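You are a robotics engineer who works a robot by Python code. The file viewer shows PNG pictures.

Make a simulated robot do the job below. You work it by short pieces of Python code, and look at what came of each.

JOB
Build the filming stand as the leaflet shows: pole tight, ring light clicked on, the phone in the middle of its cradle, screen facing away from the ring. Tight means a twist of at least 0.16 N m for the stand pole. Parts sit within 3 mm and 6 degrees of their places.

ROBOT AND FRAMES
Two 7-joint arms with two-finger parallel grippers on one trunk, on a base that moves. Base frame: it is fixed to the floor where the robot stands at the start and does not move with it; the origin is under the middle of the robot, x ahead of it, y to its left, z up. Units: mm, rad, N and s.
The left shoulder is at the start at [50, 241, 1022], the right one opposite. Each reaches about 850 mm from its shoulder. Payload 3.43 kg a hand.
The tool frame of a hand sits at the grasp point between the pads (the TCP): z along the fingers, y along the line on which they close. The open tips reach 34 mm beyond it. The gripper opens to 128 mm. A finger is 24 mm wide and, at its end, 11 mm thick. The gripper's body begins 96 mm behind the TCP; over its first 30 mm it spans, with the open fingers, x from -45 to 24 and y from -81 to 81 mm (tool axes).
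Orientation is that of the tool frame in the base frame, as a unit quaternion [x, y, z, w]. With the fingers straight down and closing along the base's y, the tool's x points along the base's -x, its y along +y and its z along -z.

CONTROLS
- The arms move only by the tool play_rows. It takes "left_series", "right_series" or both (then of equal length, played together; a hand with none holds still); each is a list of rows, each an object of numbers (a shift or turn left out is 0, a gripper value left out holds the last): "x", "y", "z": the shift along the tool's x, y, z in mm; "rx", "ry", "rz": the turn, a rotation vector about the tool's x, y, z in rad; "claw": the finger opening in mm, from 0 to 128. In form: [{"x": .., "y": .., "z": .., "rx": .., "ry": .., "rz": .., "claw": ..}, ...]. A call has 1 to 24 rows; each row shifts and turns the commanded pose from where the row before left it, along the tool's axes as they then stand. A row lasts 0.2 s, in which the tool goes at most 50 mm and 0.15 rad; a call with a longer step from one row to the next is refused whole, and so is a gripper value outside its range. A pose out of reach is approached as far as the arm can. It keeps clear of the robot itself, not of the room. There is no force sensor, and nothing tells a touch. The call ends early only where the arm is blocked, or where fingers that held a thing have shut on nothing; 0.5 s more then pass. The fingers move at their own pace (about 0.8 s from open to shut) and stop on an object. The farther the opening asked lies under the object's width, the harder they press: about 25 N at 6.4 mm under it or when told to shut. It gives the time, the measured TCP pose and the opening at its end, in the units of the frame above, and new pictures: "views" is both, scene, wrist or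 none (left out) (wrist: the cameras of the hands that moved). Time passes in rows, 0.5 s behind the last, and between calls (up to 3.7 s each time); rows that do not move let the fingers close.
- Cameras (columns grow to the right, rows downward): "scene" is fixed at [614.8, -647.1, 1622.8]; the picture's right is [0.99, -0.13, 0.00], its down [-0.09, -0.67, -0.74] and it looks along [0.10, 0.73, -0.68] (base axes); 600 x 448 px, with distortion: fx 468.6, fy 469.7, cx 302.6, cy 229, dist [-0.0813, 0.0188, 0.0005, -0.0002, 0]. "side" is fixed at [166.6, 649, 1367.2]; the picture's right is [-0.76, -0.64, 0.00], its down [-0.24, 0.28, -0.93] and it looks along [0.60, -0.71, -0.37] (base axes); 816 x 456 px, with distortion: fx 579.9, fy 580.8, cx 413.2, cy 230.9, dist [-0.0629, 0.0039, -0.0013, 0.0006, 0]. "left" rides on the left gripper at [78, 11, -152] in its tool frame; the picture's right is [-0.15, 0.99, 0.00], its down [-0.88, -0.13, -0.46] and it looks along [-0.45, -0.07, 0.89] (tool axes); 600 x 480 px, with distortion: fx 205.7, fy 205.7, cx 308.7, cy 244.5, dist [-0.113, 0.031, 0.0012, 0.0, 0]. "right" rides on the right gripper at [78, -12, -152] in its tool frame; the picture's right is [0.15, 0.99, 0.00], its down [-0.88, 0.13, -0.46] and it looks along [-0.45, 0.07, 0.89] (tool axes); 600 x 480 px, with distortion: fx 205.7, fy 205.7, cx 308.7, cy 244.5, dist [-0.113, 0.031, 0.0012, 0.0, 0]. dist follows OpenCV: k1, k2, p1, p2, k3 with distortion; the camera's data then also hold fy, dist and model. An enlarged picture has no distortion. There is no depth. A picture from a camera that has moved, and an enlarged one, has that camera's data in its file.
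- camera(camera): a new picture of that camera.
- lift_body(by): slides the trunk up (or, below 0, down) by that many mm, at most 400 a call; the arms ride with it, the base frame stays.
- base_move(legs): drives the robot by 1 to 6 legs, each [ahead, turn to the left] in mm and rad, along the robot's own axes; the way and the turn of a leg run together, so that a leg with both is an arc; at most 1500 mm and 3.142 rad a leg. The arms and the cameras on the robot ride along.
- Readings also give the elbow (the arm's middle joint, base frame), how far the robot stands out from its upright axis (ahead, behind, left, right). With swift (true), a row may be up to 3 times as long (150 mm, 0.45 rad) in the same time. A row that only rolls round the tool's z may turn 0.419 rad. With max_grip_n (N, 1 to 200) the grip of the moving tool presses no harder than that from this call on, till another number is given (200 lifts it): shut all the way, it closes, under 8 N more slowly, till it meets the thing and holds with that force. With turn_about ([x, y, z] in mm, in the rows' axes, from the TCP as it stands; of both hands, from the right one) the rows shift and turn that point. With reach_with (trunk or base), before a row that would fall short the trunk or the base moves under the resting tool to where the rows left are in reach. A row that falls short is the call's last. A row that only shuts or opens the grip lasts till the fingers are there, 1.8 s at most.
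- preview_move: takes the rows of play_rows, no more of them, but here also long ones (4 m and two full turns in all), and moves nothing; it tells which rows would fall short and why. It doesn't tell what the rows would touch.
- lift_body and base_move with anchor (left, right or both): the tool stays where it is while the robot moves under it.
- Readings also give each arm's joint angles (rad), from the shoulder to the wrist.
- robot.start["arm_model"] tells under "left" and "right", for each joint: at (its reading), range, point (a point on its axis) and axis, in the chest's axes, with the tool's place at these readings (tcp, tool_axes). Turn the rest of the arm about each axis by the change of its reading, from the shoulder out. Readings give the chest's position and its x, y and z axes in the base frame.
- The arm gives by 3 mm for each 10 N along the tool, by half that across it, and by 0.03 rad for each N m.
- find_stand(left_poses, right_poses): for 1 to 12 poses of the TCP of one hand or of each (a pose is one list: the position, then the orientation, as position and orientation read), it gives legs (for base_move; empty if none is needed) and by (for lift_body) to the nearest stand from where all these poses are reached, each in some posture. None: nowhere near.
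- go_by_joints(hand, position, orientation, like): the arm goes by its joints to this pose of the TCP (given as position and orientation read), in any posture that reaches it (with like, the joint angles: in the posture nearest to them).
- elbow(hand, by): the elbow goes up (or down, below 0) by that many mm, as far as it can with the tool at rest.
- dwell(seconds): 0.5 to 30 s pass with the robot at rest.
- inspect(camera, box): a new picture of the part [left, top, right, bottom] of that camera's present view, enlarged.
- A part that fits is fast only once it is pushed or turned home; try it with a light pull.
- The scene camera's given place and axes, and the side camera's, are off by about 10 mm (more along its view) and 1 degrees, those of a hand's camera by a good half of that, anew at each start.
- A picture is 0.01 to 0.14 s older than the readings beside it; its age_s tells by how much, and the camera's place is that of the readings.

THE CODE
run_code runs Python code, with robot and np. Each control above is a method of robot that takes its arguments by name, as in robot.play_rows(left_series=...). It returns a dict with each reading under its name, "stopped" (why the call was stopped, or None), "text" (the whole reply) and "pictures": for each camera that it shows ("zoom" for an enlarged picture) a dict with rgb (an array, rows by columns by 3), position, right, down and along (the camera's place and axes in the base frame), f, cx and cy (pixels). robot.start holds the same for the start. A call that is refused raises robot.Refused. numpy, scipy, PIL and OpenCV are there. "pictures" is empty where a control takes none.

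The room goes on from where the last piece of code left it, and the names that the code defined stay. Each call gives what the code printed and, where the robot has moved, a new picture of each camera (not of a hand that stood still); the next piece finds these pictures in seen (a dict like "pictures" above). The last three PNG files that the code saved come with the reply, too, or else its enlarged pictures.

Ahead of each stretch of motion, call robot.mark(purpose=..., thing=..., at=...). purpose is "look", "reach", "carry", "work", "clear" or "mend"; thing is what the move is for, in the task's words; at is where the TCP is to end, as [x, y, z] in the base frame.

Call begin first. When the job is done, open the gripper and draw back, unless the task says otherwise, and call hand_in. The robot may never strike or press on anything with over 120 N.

Request:
begin()

```text
The code runs in /workdir/runs/start0.
t: 0.0
left_position: [329.9, 173.3, 1204.1]
left_orientation: [-0.001, 1.0, -0.001, 0.0]
left_width: 128.1
left_joint angles: [2.869, 0.431, -2.112, 1.307, 2.637, -2.011, 0.792]
left_elbow: [136.3, 351.9, 1298.2]
right_position: [349.0, -133.9, 1130.6]
right_orientation: [0.001, 1.0, 0.0, -0.001]
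right_width: 128.0
right_joint angles: [2.389, 0.517, -1.515, 1.527, -0.819, 2.011, -1.932]
right_elbow: [240.7, -379.0, 1225.1]
trunk travel left (down, up): [-193.0, 208.0]
robot x, y, heading: [-4.3, -3.0, 0.001]
stands out: [393.0, 280.0, 430.0, 440.0]
chest position: [-0.4, 0.2, 1021.8]
chest axes: [[1.0, 0.0, 0.0], [0.0, 1.0, 0.0], [0.0, 0.0, 1.0]]
at 0 s; pictures: scene, right, left, side
```

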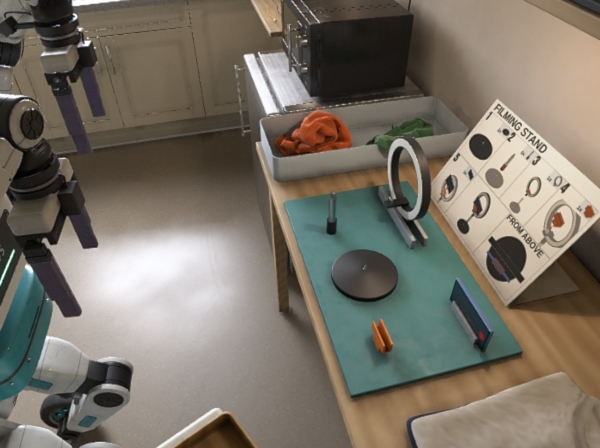

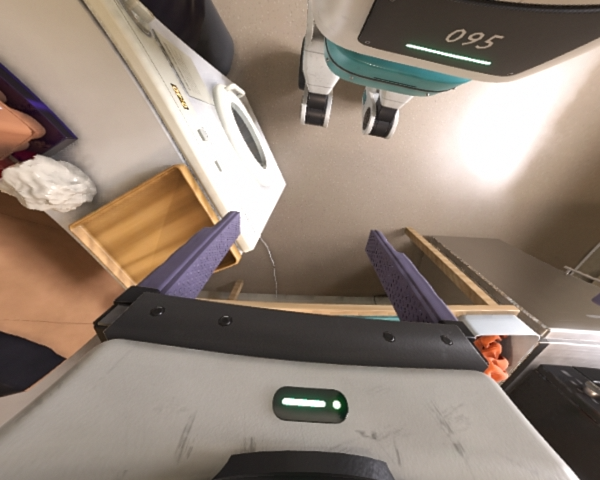

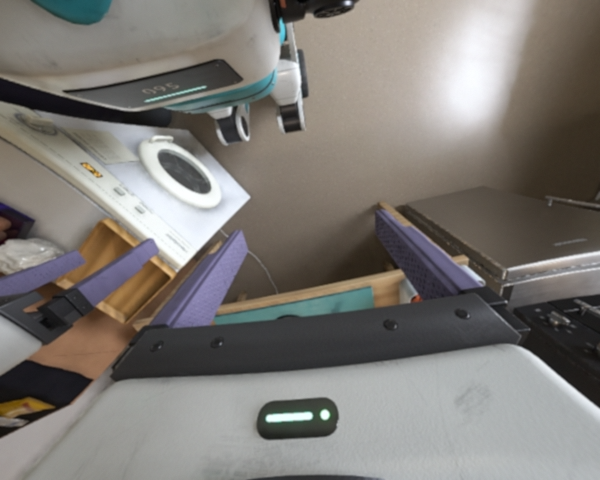

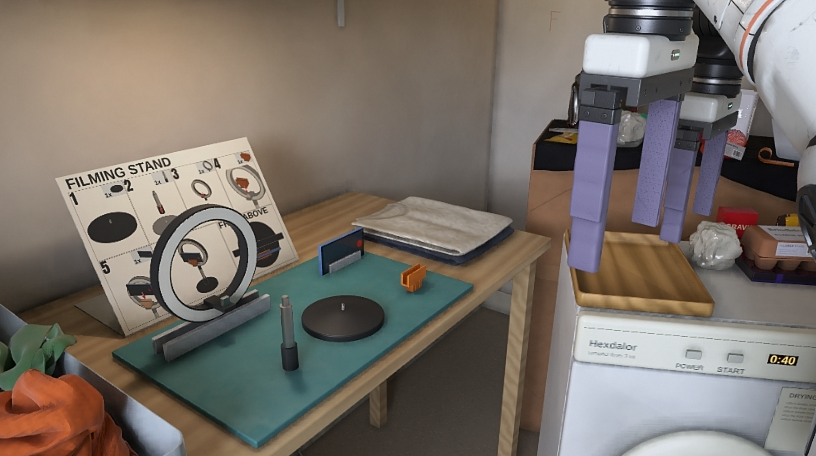

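```python
from PIL import Image
def z(cam, box, name=None):
    r = robot.inspect(camera=cam, box=box)
    p = r['pictures']['zoom']
    print(p['rgb'].shape, {k:v for k,v in p.items() if k!='rgb'})
    if name: Image.fromarray(p['rgb']).save(name)
    return p
a=z('scene',[425,90,600,310],'a.png')
b=z('side',[50,130,300,340],'b.png')
print(robot.start.keys())
print(robot.start['arm_model'])
```

```text
(447, 600, 3) {'position': array([ 614.8, -647.1, 1622.8]), 'right': array([ 0.9917, -0.1289,  0.    ]), 'down': array([-0.0871, -0.6701, -0.7372]), 'along': array([ 0.095 ,  0.731 , -0.6757]), 'f': 918.9, 'cx': -38.2, 'cy': 283.0, 'age_s': 0.076}
(453, 816, 3) {'position': array([ 166.6,  649. , 1367.2]), 'right': array([-0.7648, -0.6443,  0.    ]), 'down': array([-0.2354,  0.2795, -0.9308]), 'along': array([ 0.5997, -0.7119, -0.3654]), 'f': 1216.4, 'cx': 909.8, 'cy': 216.5, 'age_s': 0.092}
dict_keys(['stopped', 'text', 't', 'left_position', 'left_orientation', 'left_width', 'left_joint angles', 'left_elbow', 'right_position', 'right_orientation', 'right_width', 'right_joint angles', 'right_elbow', 'trunk travel left (down, up)', 'robot x, y, heading', 'stands out', 'chest position', 'chest axes', 'pictures', 'arm_model'])
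{'left': {'at': [2.86984, 0.43127, -2.11272, 1.30812, 2.63737, -2.0101, 0.79308], 'range': [[-1.15192, 2.96706], [-0.40143, 2.56563], [-2.56563, 2.56563], [0.03491, 2.51327], [-2.86234, 2.86234], [-2.00713, 2.00713], [-3.00197, 3.00197]], 'point': [[50.0, 176.7, 0.0], [50.0, 241.1, 0.0], [72.7, 280.0, 81.4], [137.4, 355.2, 275.4], [200.1, 305.5, 332.2], [329.9, 174.3, 419.3], [329.9, 174.3, 364.3]], 'axis': [[0.0, -1.0, 0.0], [-0.9633, 0.0, 0.2684], [-0.2438, -0.418, -0.8751], [0.7674, 0.4685, -0.4376], [-0.6359, 0.6431, -0.4267], [-0.7113, -0.7029, 0.0008], [-0.0005, 0.0017, 1.0]], 'slides': [False, False, False, False, False, False, False], 'tcp': [330.0, 173.9, 183.3], 'tool_axes': [[-1.0, -0.0018, -0.0005], [-0.0018, 1.0, -0.0017], [0.0005, -0.0017, -1.0]]}, 'right': {'at': [2.38936, 0.51609, -1.51442, 1.52734, -0.81926, 2.00992, -1.9319], 'range': [[-1.15192, 2.96706], [-0.40143, 2.56563], [-2.56563, 2.56563], [0.03491, 2.51327], [-2.86234, 2.86234], [-2.00713, 2.00713], [-3.00197, 3.00197]], 'point': [[50.0, -176.8, 0.0], [50.0, -241.2, 0.0], [105.3, -287.0, 59.1], [240.1, -376.8, 204.8], [282.6, -306.2, 258.0], [348.1, -133.6, 344.8], [348.0, -133.5, 289.8]], 'axis': [[0.0, -1.0, 0.0], [0.7301, 0.0, -0.6833], [0.5943, -0.4935, 0.635], [-0.748, -0.049, 0.6619], [0.3211, 0.8461, 0.4255], [-0.9351, 0.3543, 0.0011], [-0.0009, 0.0007, -1.0]], 'slides': [False, False, False, False, False, False, False], 'tcp': [347.9, -133.4, 108.8], 'tool_axes': [[-1.0, 0.001, 0.0009], [0.001, 1.0, 0.0007], [-0.0009, 0.0007, -1.0]]}}
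at 0 s; pictures: a.png, b.png
```

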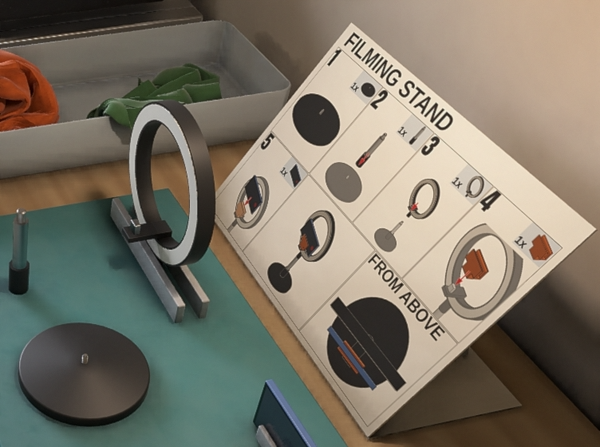

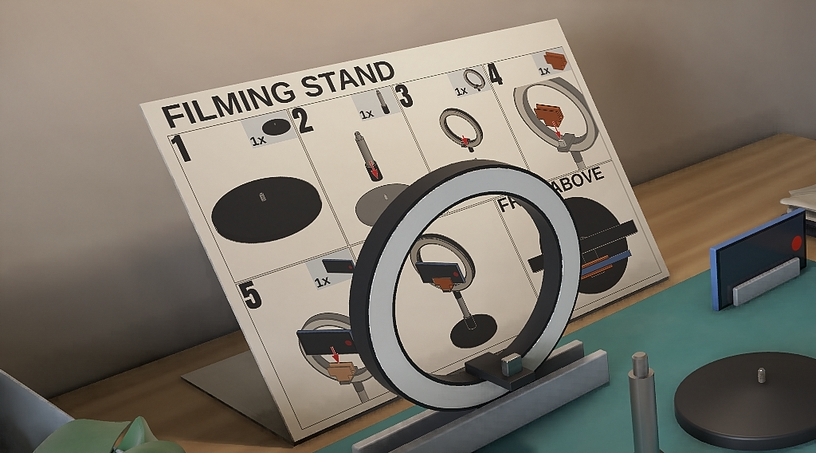

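```python
a=z('scene',[490,135,565,215],'a.png')
b=z('scene',[530,180,600,260],'b.png')
c=z('scene',[470,215,555,300],'c.png')
```

```text
(447, 600, 3) {'position': array([ 614.8, -647.1, 1622.8]), 'right': array([ 0.9917, -0.1289,  0.    ]), 'down': array([-0.0871, -0.6701, -0.7372]), 'along': array([ 0.095 ,  0.731 , -0.6757]), 'f': 2541.4, 'cx': -947.3, 'cy': 523.7, 'age_s': 0.076}
(447, 600, 3) {'position': array([ 614.8, -647.1, 1622.8]), 'right': array([ 0.9917, -0.1289,  0.    ]), 'down': array([-0.0871, -0.6701, -0.7372]), 'along': array([ 0.095 ,  0.731 , -0.6757]), 'f': 2538.7, 'cx': -1161.0, 'cy': 274.2, 'age_s': 0.076}
(447, 600, 3) {'position': array([ 614.8, -647.1, 1622.8]), 'right': array([ 0.9917, -0.1289,  0.    ]), 'down': array([-0.0871, -0.6701, -0.7372]), 'along': array([ 0.095 ,  0.731 , -0.6757]), 'f': 2409.7, 'cx': -800.7, 'cy': 73.8, 'age_s': 0.076}
at 0 s; pictures: a.png, b.png, c.png
```

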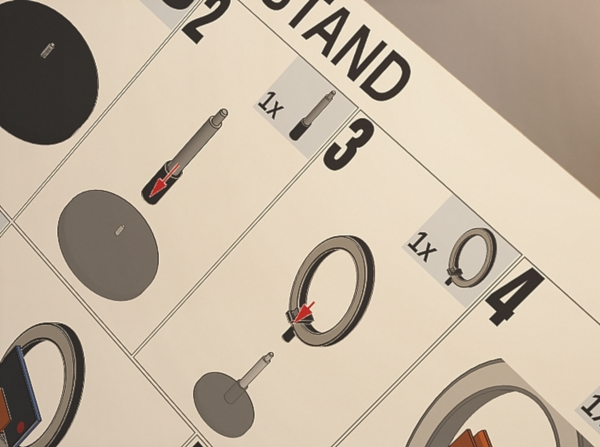

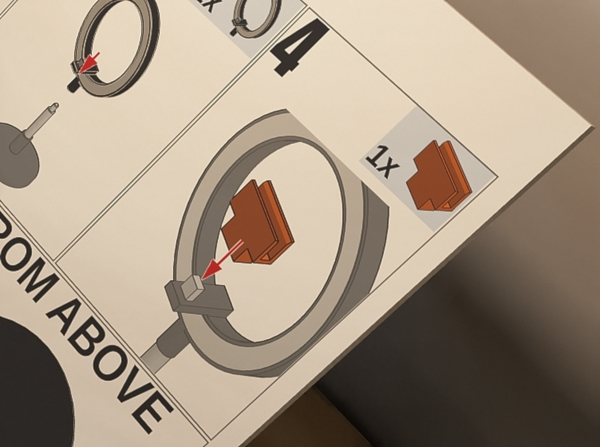

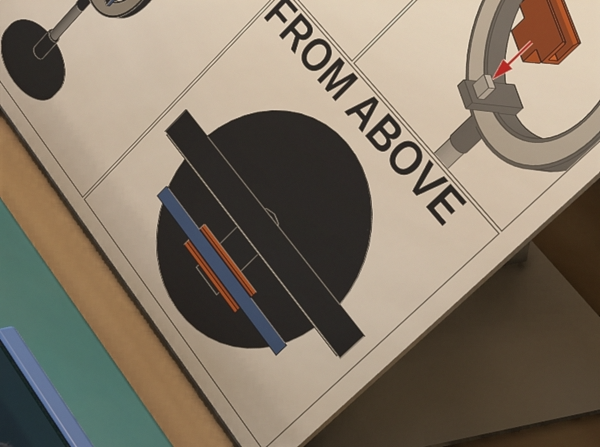

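```python
a=z('scene',[430,155,505,240],'a.png')
b=z('side',[130,145,275,225],'b.png')
c=z('side',[100,225,240,320],'c.png')
```

```text
(447, 600, 3) {'position': array([ 614.8, -647.1, 1622.8]), 'right': array([ 0.9917, -0.1289,  0.    ]), 'down': array([-0.0871, -0.6701, -0.7372]), 'along': array([ 0.095 ,  0.731 , -0.6757]), 'f': 2426.6, 'cx': -565.2, 'cy': 389.3, 'age_s': 0.076}
(453, 816, 3) {'position': array([ 166.6,  649. , 1367.2]), 'right': array([-0.7648, -0.6443,  0.    ]), 'down': array([-0.2354,  0.2795, -0.9308]), 'along': array([ 0.5997, -0.7119, -0.3654]), 'f': 3168.0, 'cx': 1574.0, 'cy': 479.6, 'age_s': 0.092}
(453, 816, 3) {'position': array([ 166.6,  649. , 1367.2]), 'right': array([-0.7648, -0.6443,  0.    ]), 'down': array([-0.2354,  0.2795, -0.9308]), 'along': array([ 0.5997, -0.7119, -0.3654]), 'f': 2705.7, 'cx': 1561.4, 'cy': 27.2, 'age_s': 0.092}
at 0 s; pictures: a.png, b.png, c.png
```

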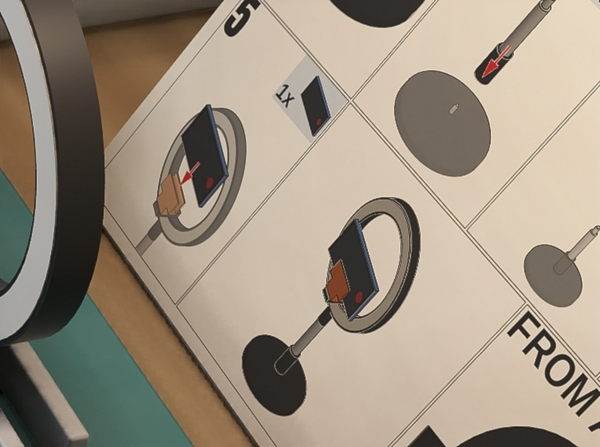

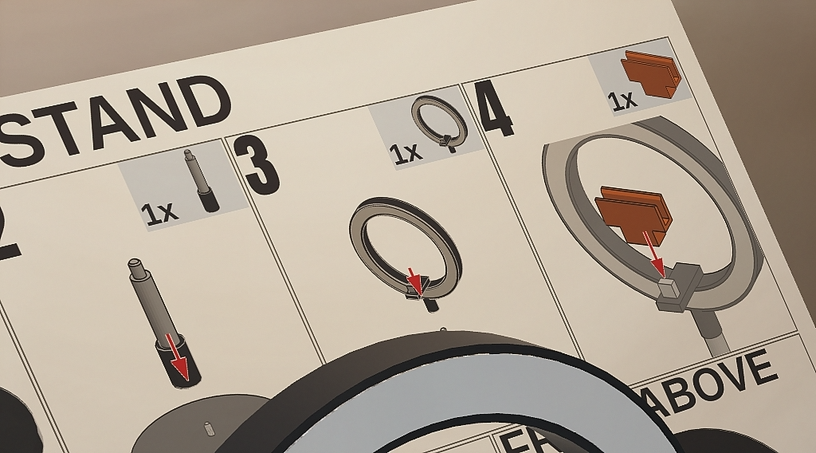

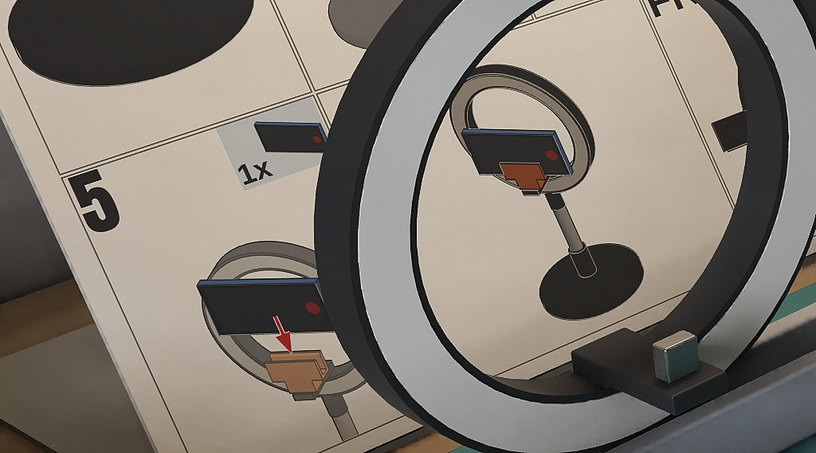

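```python
S1=z('scene',[300,180,410,310],'a.png')
S2=z('scene',[360,130,450,255],'b.png')
S3=z('scene',[355,270,505,365],'c.png')
```

```text
(447, 600, 3) {'position': array([ 614.8, -647.1, 1622.8]), 'right': array([ 0.9917, -0.1289,  0.    ]), 'down': array([-0.0871, -0.6701, -0.7372]), 'along': array([ 0.095 ,  0.731 , -0.6757]), 'f': 1604.4, 'cx': 119.3, 'cy': 168.2, 'age_s': 0.076}
(447, 600, 3) {'position': array([ 614.8, -647.1, 1622.8]), 'right': array([ 0.9917, -0.1289,  0.    ]), 'down': array([-0.0871, -0.6701, -0.7372]), 'along': array([ 0.095 ,  0.731 , -0.6757]), 'f': 1660.5, 'cx': -66.2, 'cy': 354.1, 'age_s': 0.076}
(447, 600, 3) {'position': array([ 614.8, -647.1, 1622.8]), 'right': array([ 0.9917, -0.1289,  0.    ]), 'down': array([-0.0871, -0.6701, -0.7372]), 'along': array([ 0.095 ,  0.731 , -0.6757]), 'f': 1822.2, 'cx': -204.4, 'cy': -125.7, 'age_s': 0.076}
at 0 s; pictures: a.png, b.png, c.png
```

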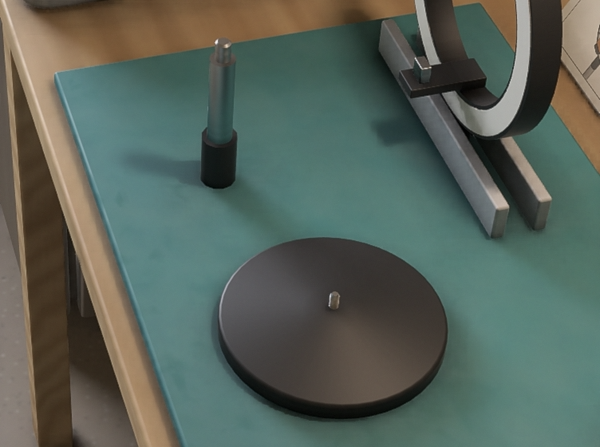

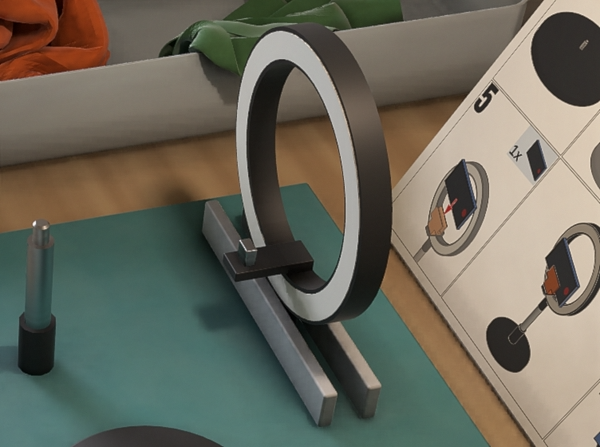

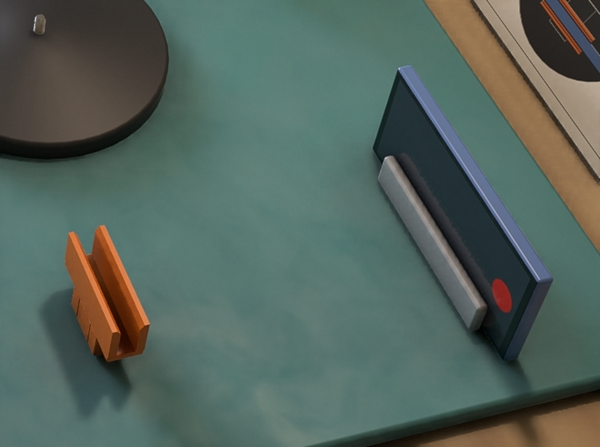

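```python
D1=z('side',[260,280,400,380],'a.png')
D2=z('side',[130,195,290,370],'b.png')
D3=z('side',[305,220,440,300],'c.png')
```

```text
(453, 816, 3) {'position': array([ 166.6,  649. , 1367.2]), 'right': array([-0.7648, -0.6443,  0.    ]), 'down': array([-0.2354,  0.2795, -0.9308]), 'along': array([ 0.5997, -0.7119, -0.3654]), 'f': 2588.2, 'cx': 782.6, 'cy': -219.0, 'age_s': 0.092}
(453, 816, 3) {'position': array([ 166.6,  649. , 1367.2]), 'right': array([-0.7648, -0.6443,  0.    ]), 'down': array([-0.2354,  0.2795, -0.9308]), 'along': array([ 0.5997, -0.7119, -0.3654]), 'f': 1472.5, 'cx': 931.9, 'cy': 91.9, 'age_s': 0.092}
(453, 816, 3) {'position': array([ 166.6,  649. , 1367.2]), 'right': array([-0.7648, -0.6443,  0.    ]), 'down': array([-0.2354,  0.2795, -0.9308]), 'along': array([ 0.5997, -0.7119, -0.3654]), 'f': 3274.8, 'cx': 638.8, 'cy': 61.2, 'age_s': 0.092}
at 0 s; pictures: a.png, b.png, c.png
```

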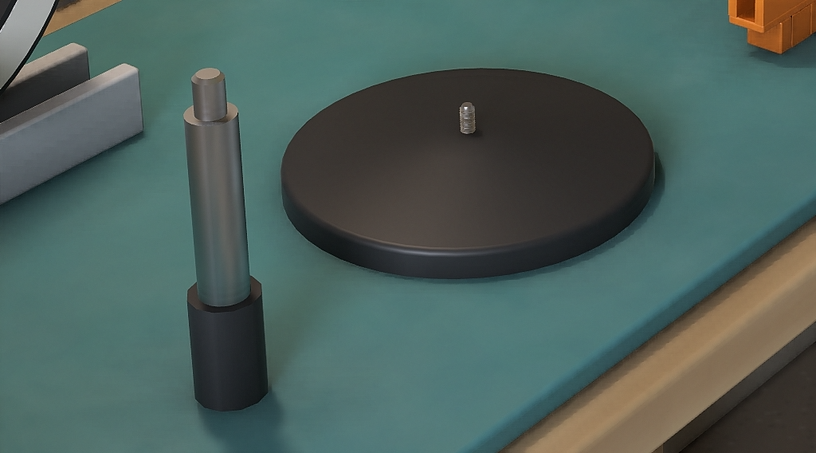

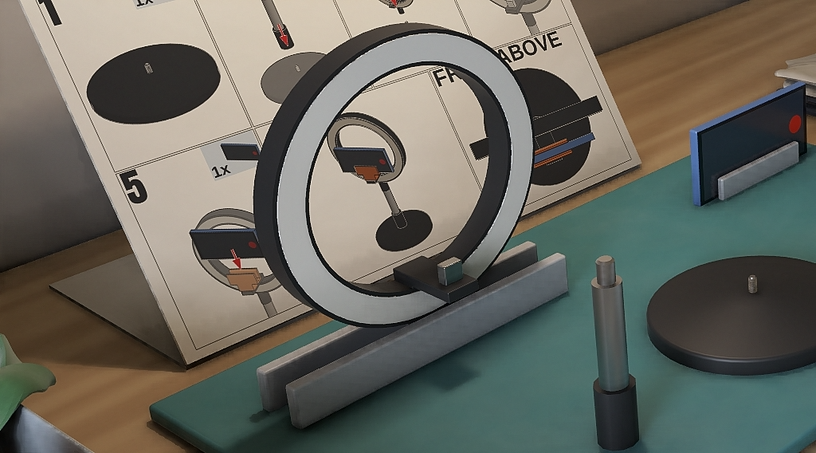

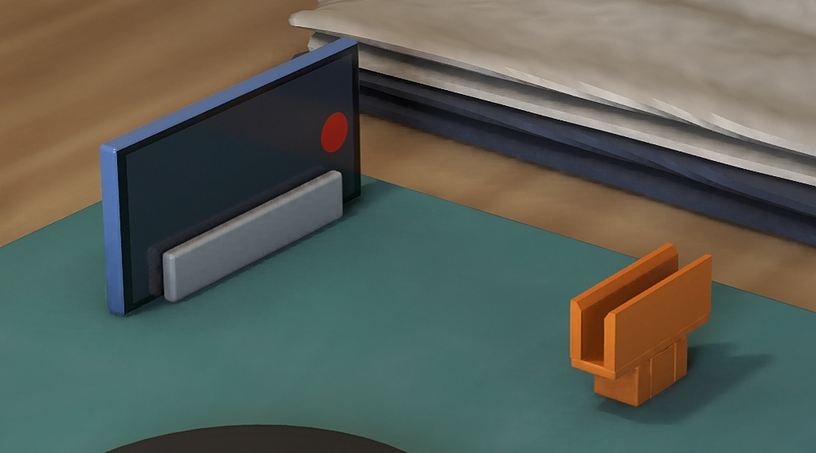

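```python
import cv2
from scipy.spatial.transform import Rotation as Rot
np.set_printoptions(precision=3, suppress=True, linewidth=150)
def ray(p,u,v):
    if 'dist' in p and p['dist'] is not None:
        K=np.array([[p['f'],0,p['cx']],[0,p.get('fy',p['f']),p['cy']],[0,0,1]])
        x,y=cv2.undistortPointsIter(np.array([[[u,v]]],float),K,np.array(p['dist'],float),None,None,(3,100,1e-9))[0,0]
    else:
        x=(u-p['cx'])/p['f']; y=(v-p['cy'])/p['f']
    d=np.array(p['right'])*x+np.array(p['down'])*y+np.array(p['along'])
    return np.array(p['position'],float), d/np.linalg.norm(d)
def tri(*rs):
    A=np.zeros((3,3));b=np.zeros(3)
    for o,d in rs:
        M=np.eye(3)-np.outer(d,d);A+=M;b+=M@o
    X=np.linalg.solve(A,b)
    return X,[round(float(np.linalg.norm(np.cross(X-o,d))),2) for o,d in rs]
def onz(r,zz):
    o,d=r; return o+d*(zz-o[2])/d[2]
def proj(p,X):
    X=np.atleast_2d(X)-np.array(p['position'])
    c=np.stack([X@np.array(p['right']),X@np.array(p['down']),X@np.array(p['along'])],1)
    if 'dist' in p and p['dist'] is not None:
        K=np.array([[p['f'],0,p['cx']],[0,p.get('fy',p['f']),p['cy']],[0,0,1]])
        return cv2.projectPoints(c,np.zeros(3),np.zeros(3),K,np.array(p['dist'],float))[0][:,0]
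    return np.stack([c[:,0]/c[:,2]*p['f']+p['cx'],c[:,1]/c[:,2]*p['f']+p['cy']],1)
print('stud top',tri(ray(S1,334,293),ray(D1,467,104)))
print('stud bot',tri(ray(S1,334,306),ray(D1,468,131)))
print('pole top',tri(ray(S1,223,42),ray(D1,208,74)))
print('mat corner',tri(ray(S1,55,72),ray(robot.start['pictures']['side'],257,443)))
print('peg top',tri(ray(S2,247,244),ray(D2,450,263)))
print('phone top far',tri(ray(S3,404,67),ray(D3,108,148)))
print('phone top near',tri(ray(S3,545,280),ray(D3,350,40)))
print('cradle',tri(ray(S3,71,232),ray(D3,611,314)))
print('cradle',tri(ray(S3,146,324),ray(D3,670,243)))
print('mat corner2',tri(ray(S1,480,4),ray(D2,150,406)))
print({k:v for k,v in robot.start['pictures']['left'].items() if k!='rgb'})
```

```text
stud top (array([844.415,  34.078, 871.482]), [3.49, 3.49])
stud bot (array([845.294,  33.766, 859.107]), [3.2, 3.2])
pole top (array([796.854, 188.616, 962.04 ]), [5.37, 5.37])
mat corner (array([695.758, 326.252, 837.026]), [7.08, 7.08])
peg top (array([942.826, 204.159, 916.283]), [3.85, 3.85])
phone top far (array([1012.317,  -59.379,  906.242]), [1.11, 1.11])
phone top near (array([1027.192, -195.79 ,  905.291]), [0.62, 0.62])
cradle (array([ 823.569, -118.45 ,  876.778]), [1.77, 1.77])
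cradle (array([ 845.655, -176.032,  877.085]), [1.2, 1.2])
mat corner2 (array([1044.688,  361.1  ,  843.078]), [5.47, 5.47])
{'position': array([ 251.7,  185.9, 1358. ]), 'right': array([ 0.145,  0.989, -0.001]), 'down': array([ 0.88 , -0.129,  0.457]), 'along': array([ 0.452, -0.067, -0.89 ]), 'f': 205.7, 'cx': 308.7, 'cy': 244.5, 'fy': 205.7, 'dist': array([-0.113,  0.031,  0.001,  0.   ,  0.   ]), 'model': 'radial', 'age_s': 0.078}
at 0 s; pictures: none, as the robot has not moved
```

```python
def z(cam, box, name=None, up=1):
    r = robot.inspect(camera=cam, box=[float(b) for b in box])
    p = r['pictures']['zoom']
    if name:
        im=Image.fromarray(p['rgb'])
        if up!=1: im=im.resize((int(im.width*up),int(im.height*up)),Image.BICUBIC)
        im.save(name)
    return p
F1=z('side',[540,60,760,280],'a.png')
F2=z('scene',[0,30,150,165],'b.png')
F3=z('scene',[0,180,150,325],'c.png')
```

```text
at 0 s; pictures: a.png, b.png, c.png
```

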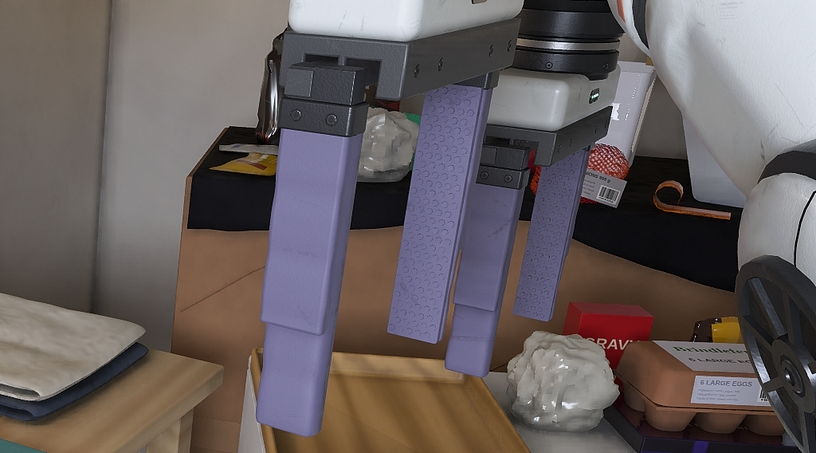

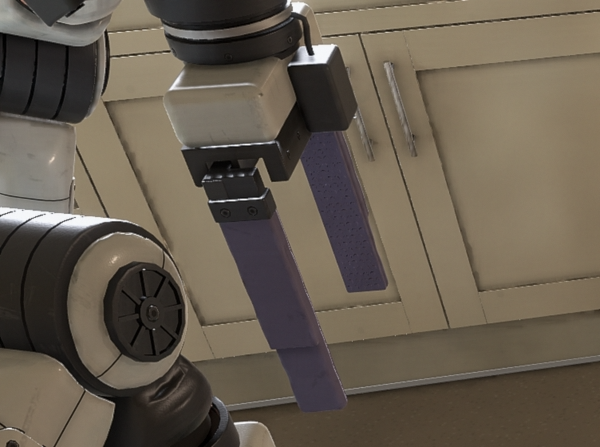

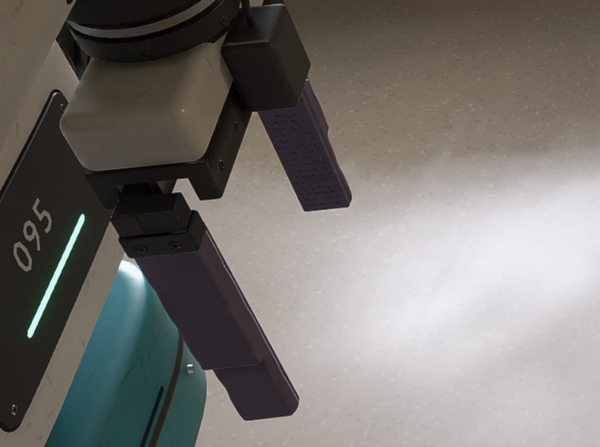

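```python
from PIL import ImageDraw
def pose(r,h): return np.array(r[h+'_position'],float), Rot.from_quat(r[h+'_orientation']).as_matrix()
def box_edges(lo,hi):
    c=np.array([[x,y,zz] for x in (lo[0],hi[0]) for y in (lo[1],hi[1]) for zz in (lo[2],hi[2])],float)
    return [(c[i],c[j]) for i in range(8) for j in range(i+1,8) if bin(i^j).count('1')==1]
def finger_edges(r,h):
    P,R=pose(r,h); w=r[h+'_width']/2; E=[]
    for s in (1,-1):
        for a,b in box_edges([-12,s*w,-6],[12,s*(w+11),34]): E.append((P+R@a,P+R@b))
    return E
def overlay(p,E,name,up=2,col=(255,255,0),pts=None):
    im=Image.fromarray(p['rgb']); im=im.resize((int(im.width*up),int(im.height*up)),Image.BICUBIC); d=ImageDraw.Draw(im)
    for a,b in E:
        q=(proj(p,np.array([a,b]))+0.5)*up-0.5
        d.line([tuple(q[0]),tuple(q[1])],fill=col)
    if pts is not None:
        for q in (proj(p,np.array(pts))+0.5)*up-0.5:
            d.line([q[0]-4,q[1],q[0]+4,q[1]],fill=(255,0,0));d.line([q[0],q[1]-4,q[0],q[1]+4],fill=(255,0,0))
    im.save(name)
st=robot.start
E=finger_edges(st,'left')+finger_edges(st,'right')
overlay(F1,E,'a.png');overlay(F2,E,'b.png');overlay(F3,E,'c.png')
```

```text
at 0 s; pictures: a.png, b.png, c.png
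```

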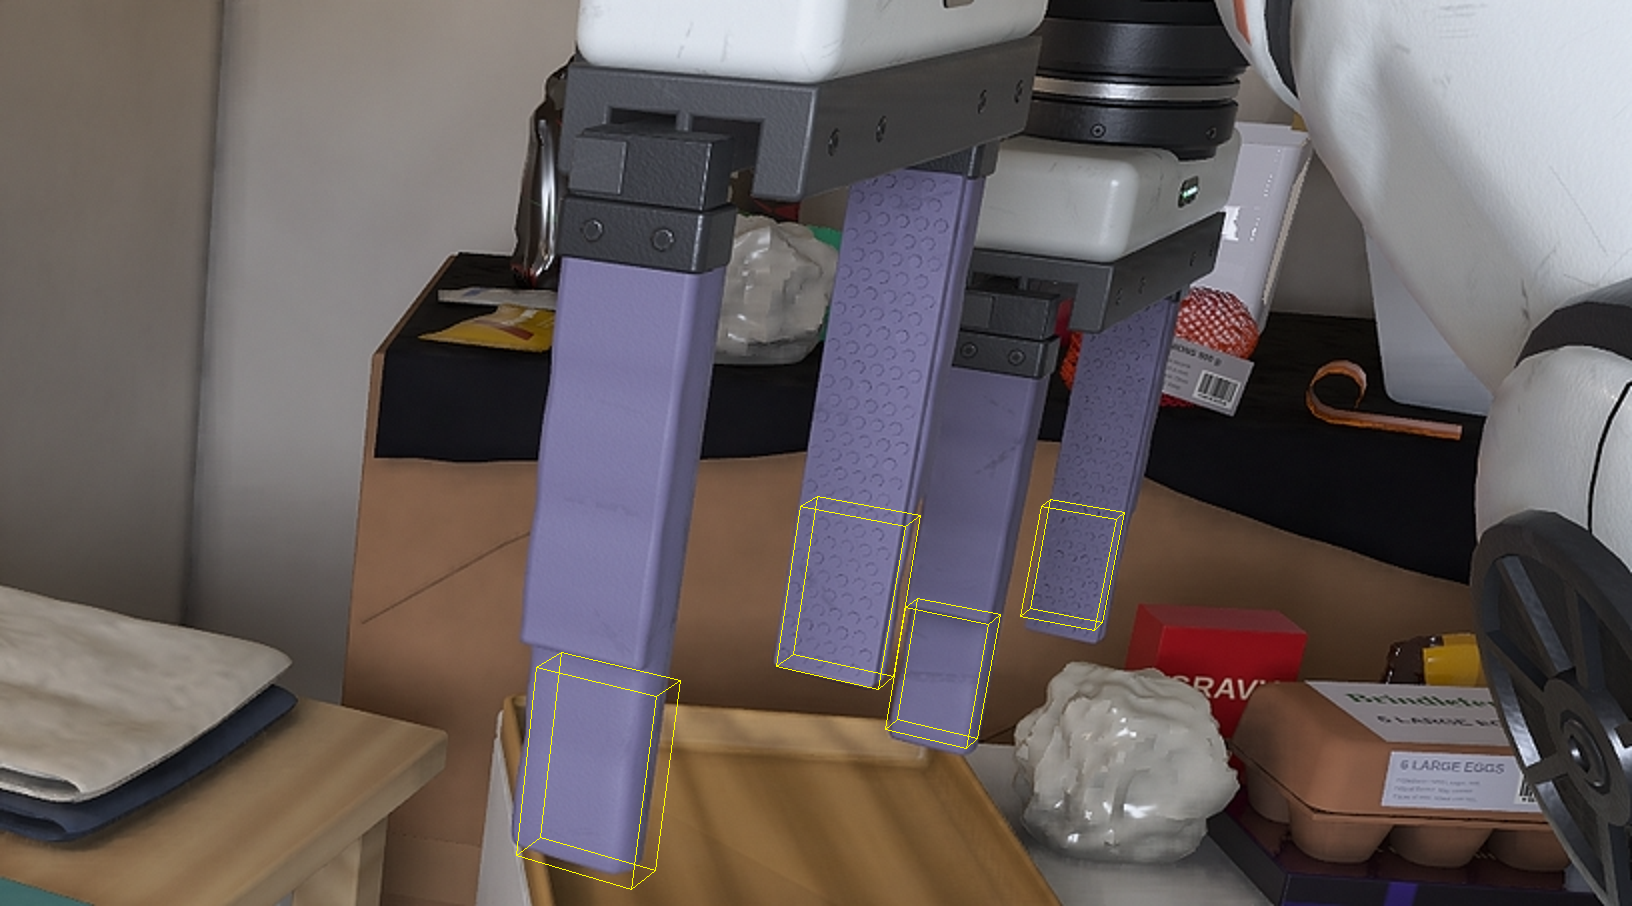

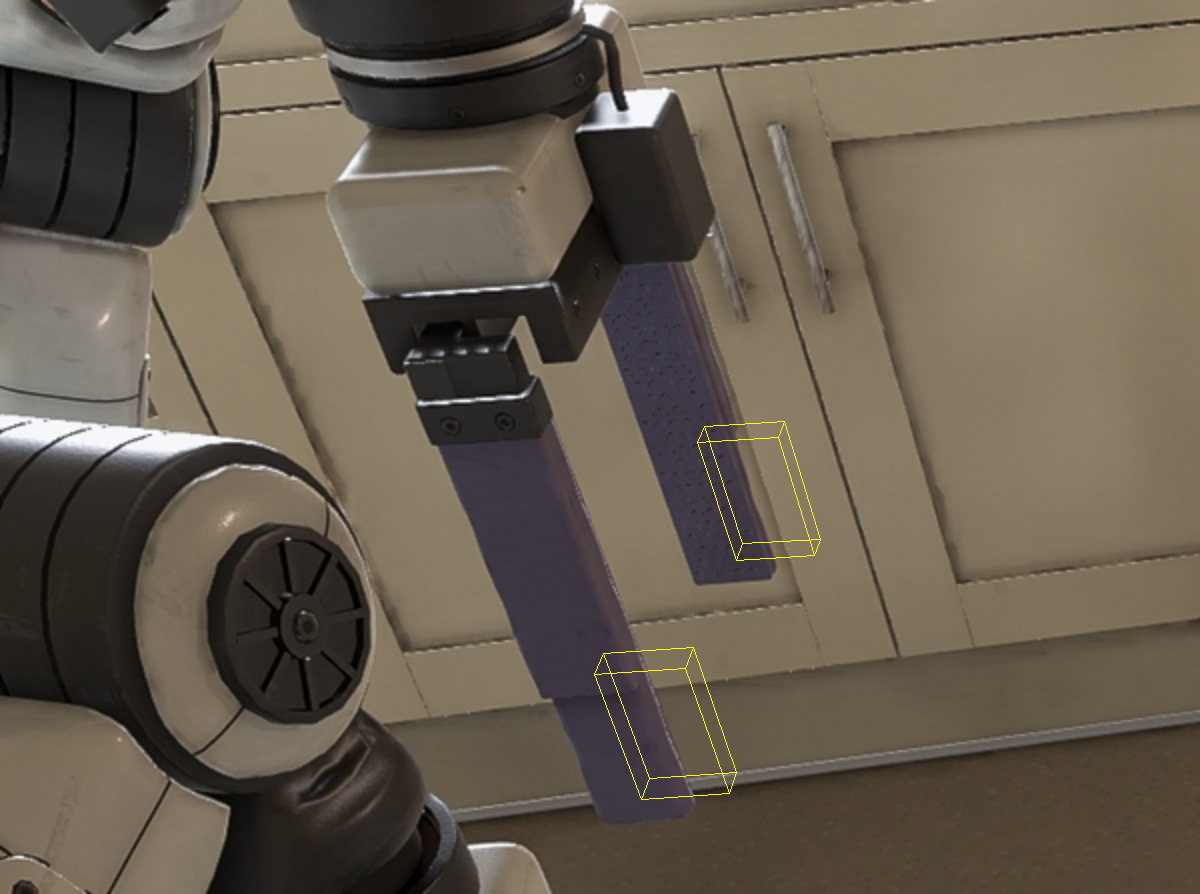

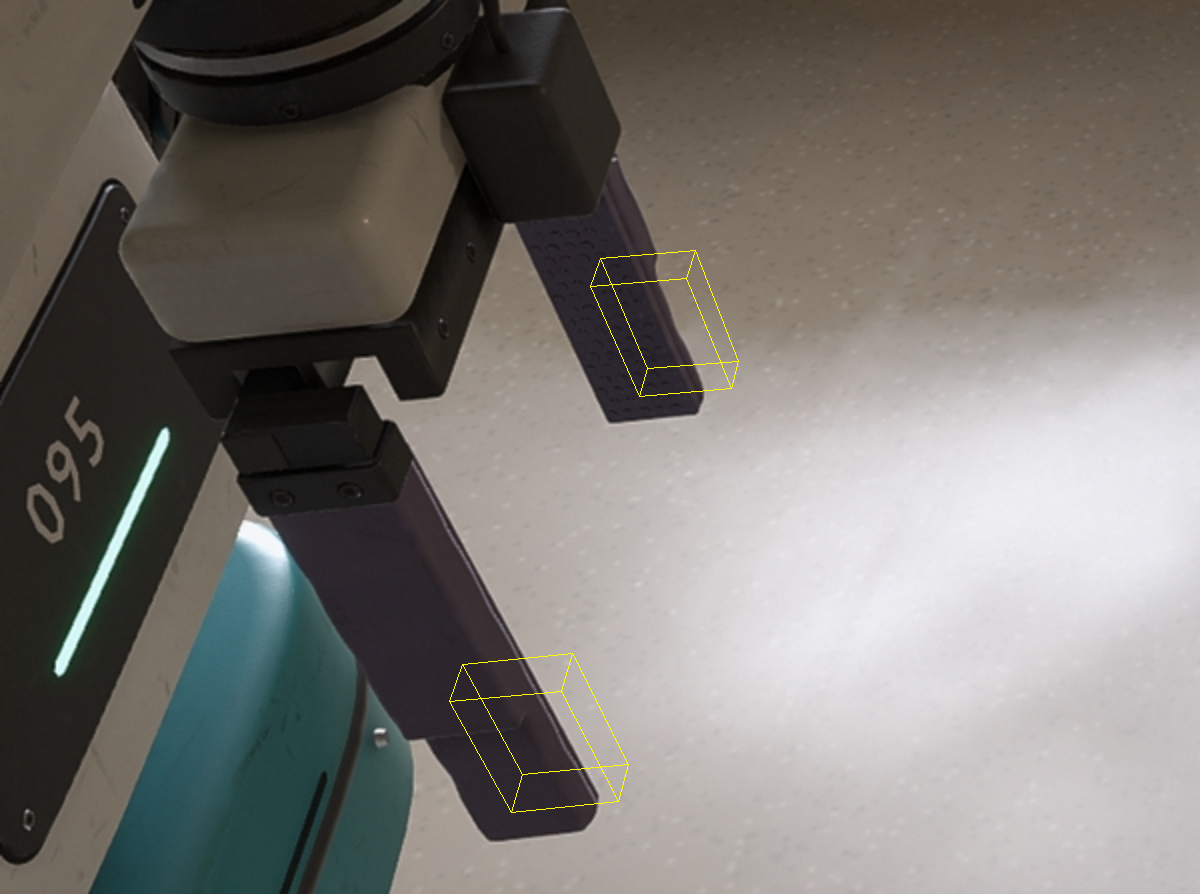

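```python
SZ={'scene':(600,448),'side':(816,456),'left':(600,480),'right':(600,480)}
def zat(cam,X,mag=6,name=None,up=2,full=None):
    if full is None:
        full=robot.start['pictures'][cam] if cam in('scene','side') else robot.camera(camera=cam)['pictures'][cam]
    u,v=proj(full,X)[0] if len(X)==3 else X
    W,H=SZ[cam]; w,h=W/mag/2,H/mag/2
    u=min(max(u,w),W-w); v=min(max(v,h),H-h)
    p=z(cam,[u-w,v-h,u+w,v+h],name,up); p['cam']=cam
    return p
A1=zat('scene',[835,-147,860],name='a.png'); B1=zat('side',[835,-147,860],name='b.png')
```

```text
at 0 s; pictures: a.png, b.png
```

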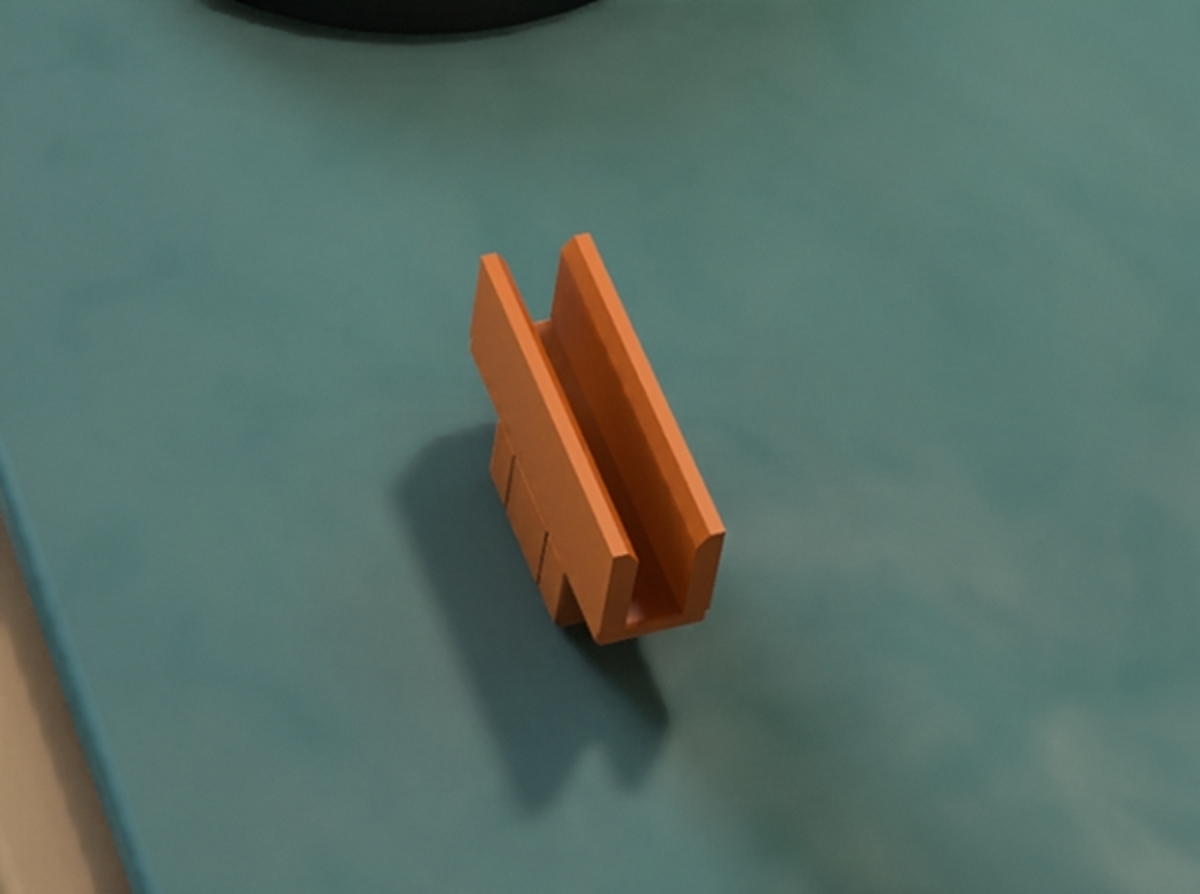

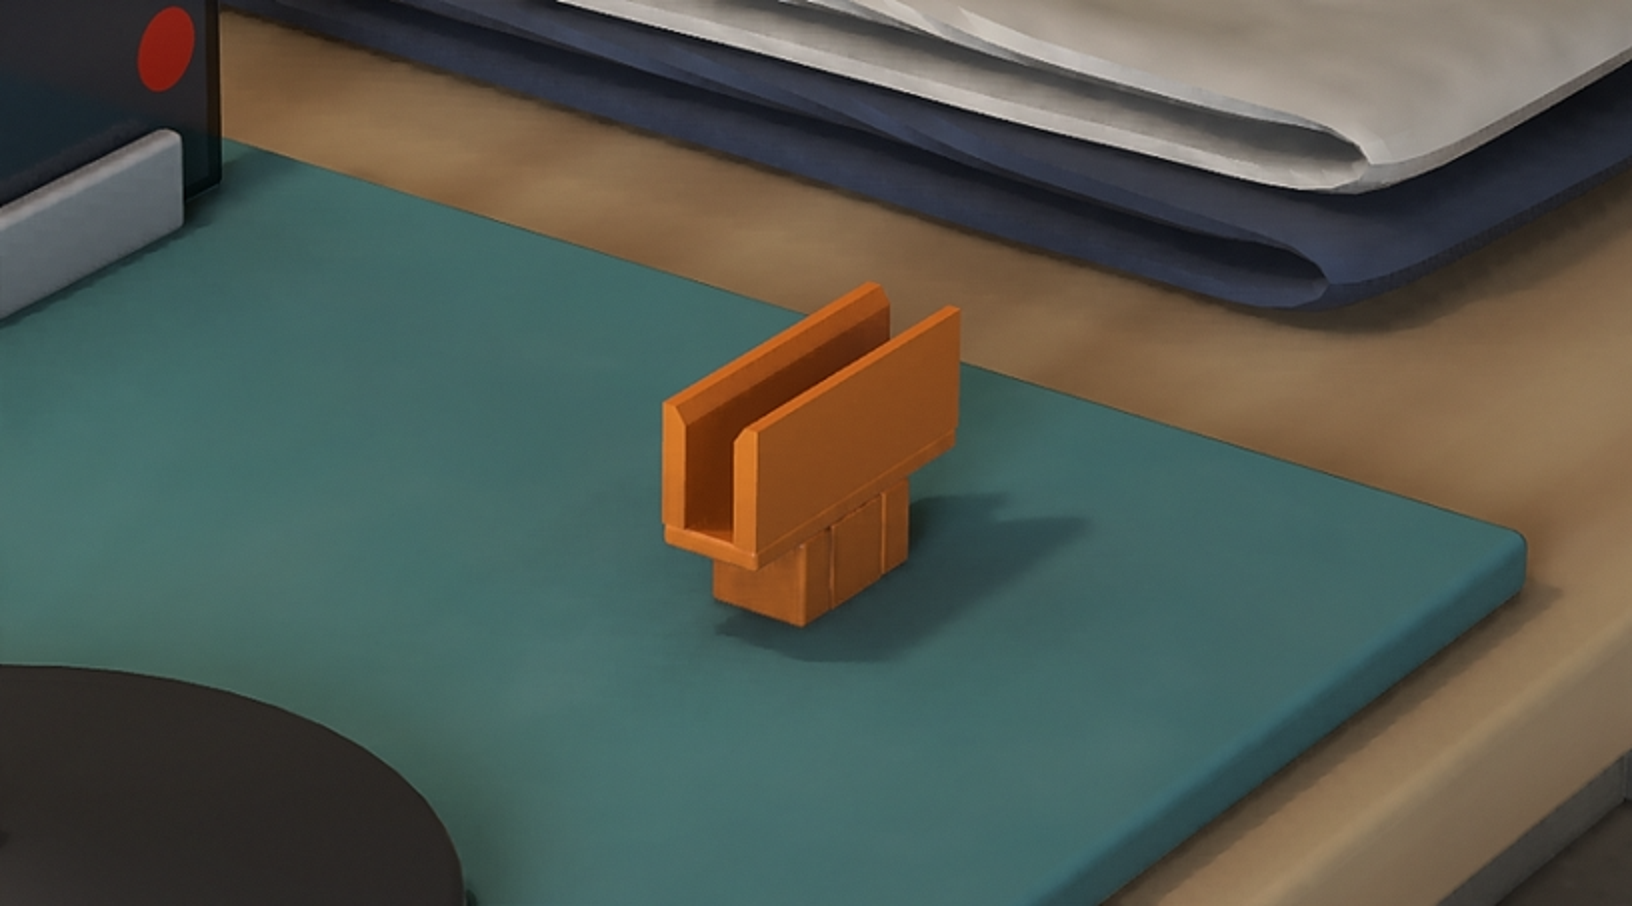

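```python
A2=zat('scene',[348,232],mag=5,name='a.png'); B2=zat('side',[320,332],mag=5.5,name='b.png')
```

```text
at 0 s; pictures: a.png, b.png
```

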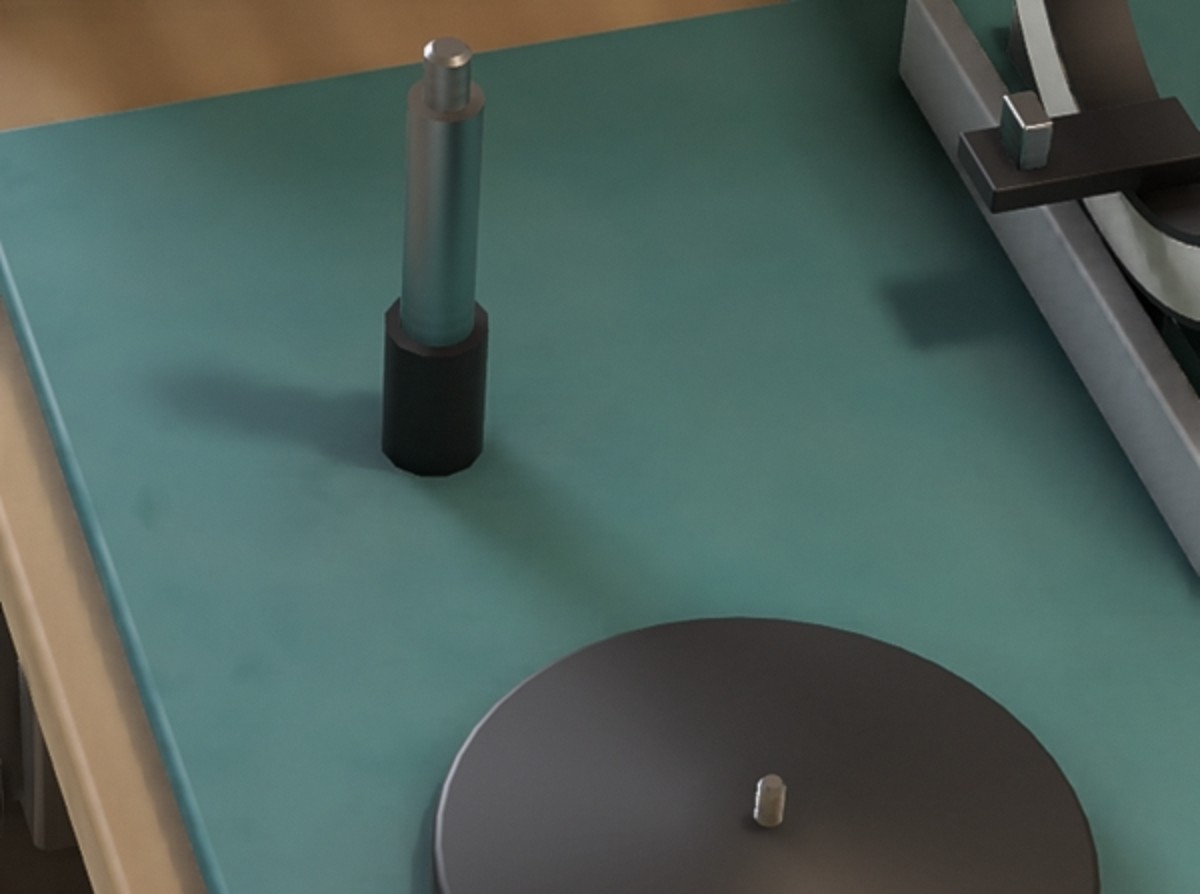

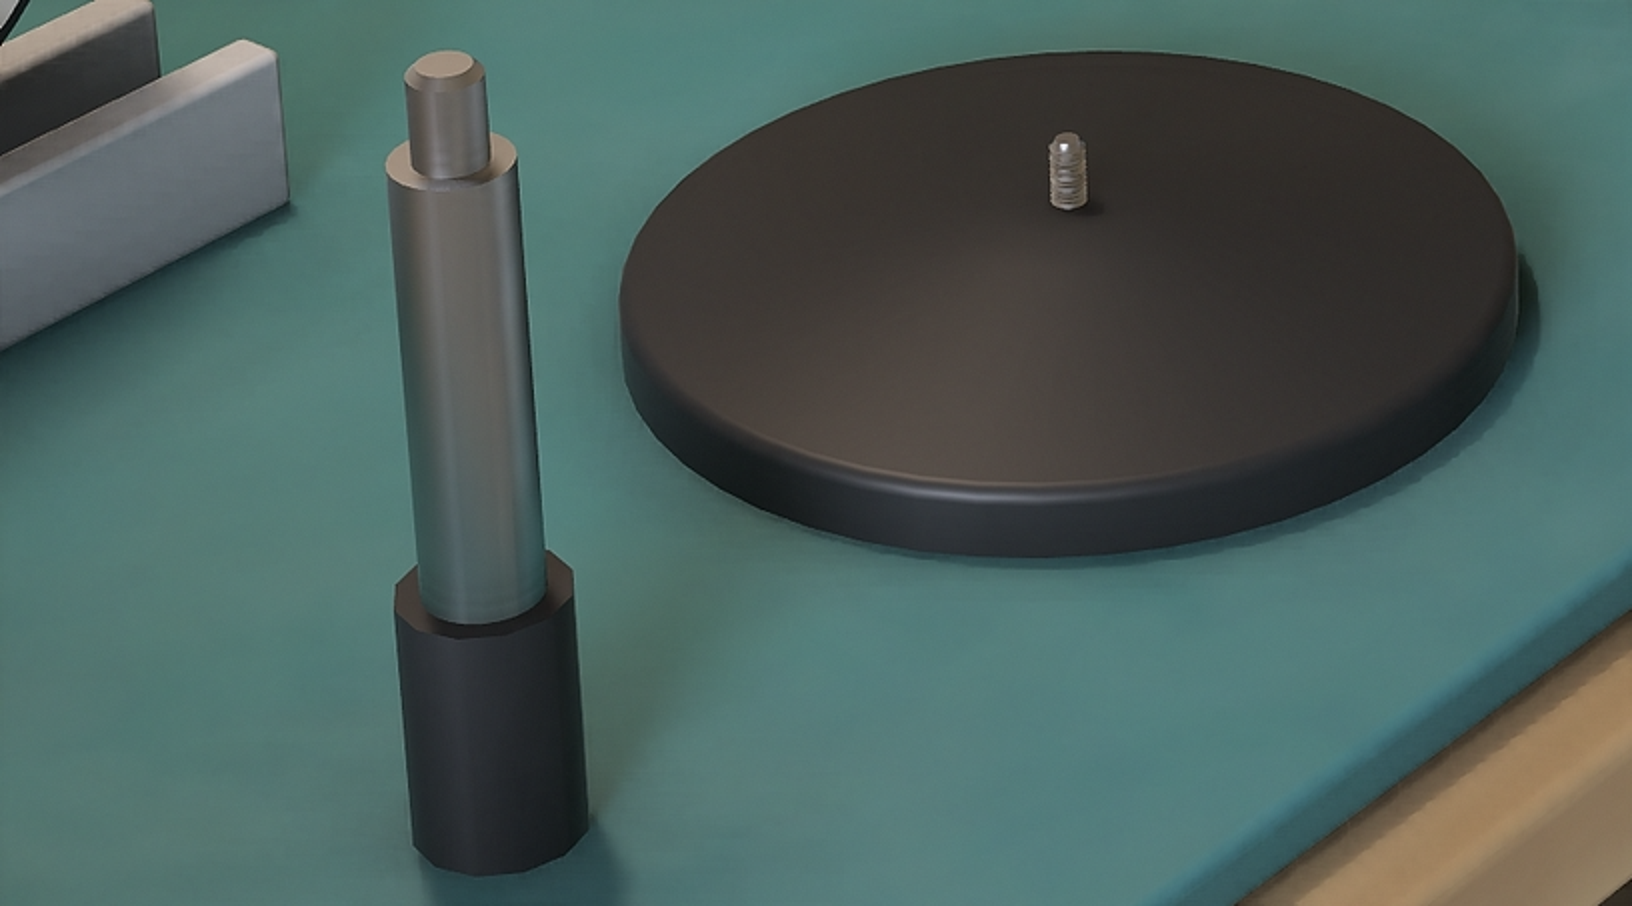

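```python
A3=zat('scene',[405,215],name='a.png'); B3=zat('side',[212,326],name='b.png')
```

```text
at 0 s; pictures: a.png, b.png
```

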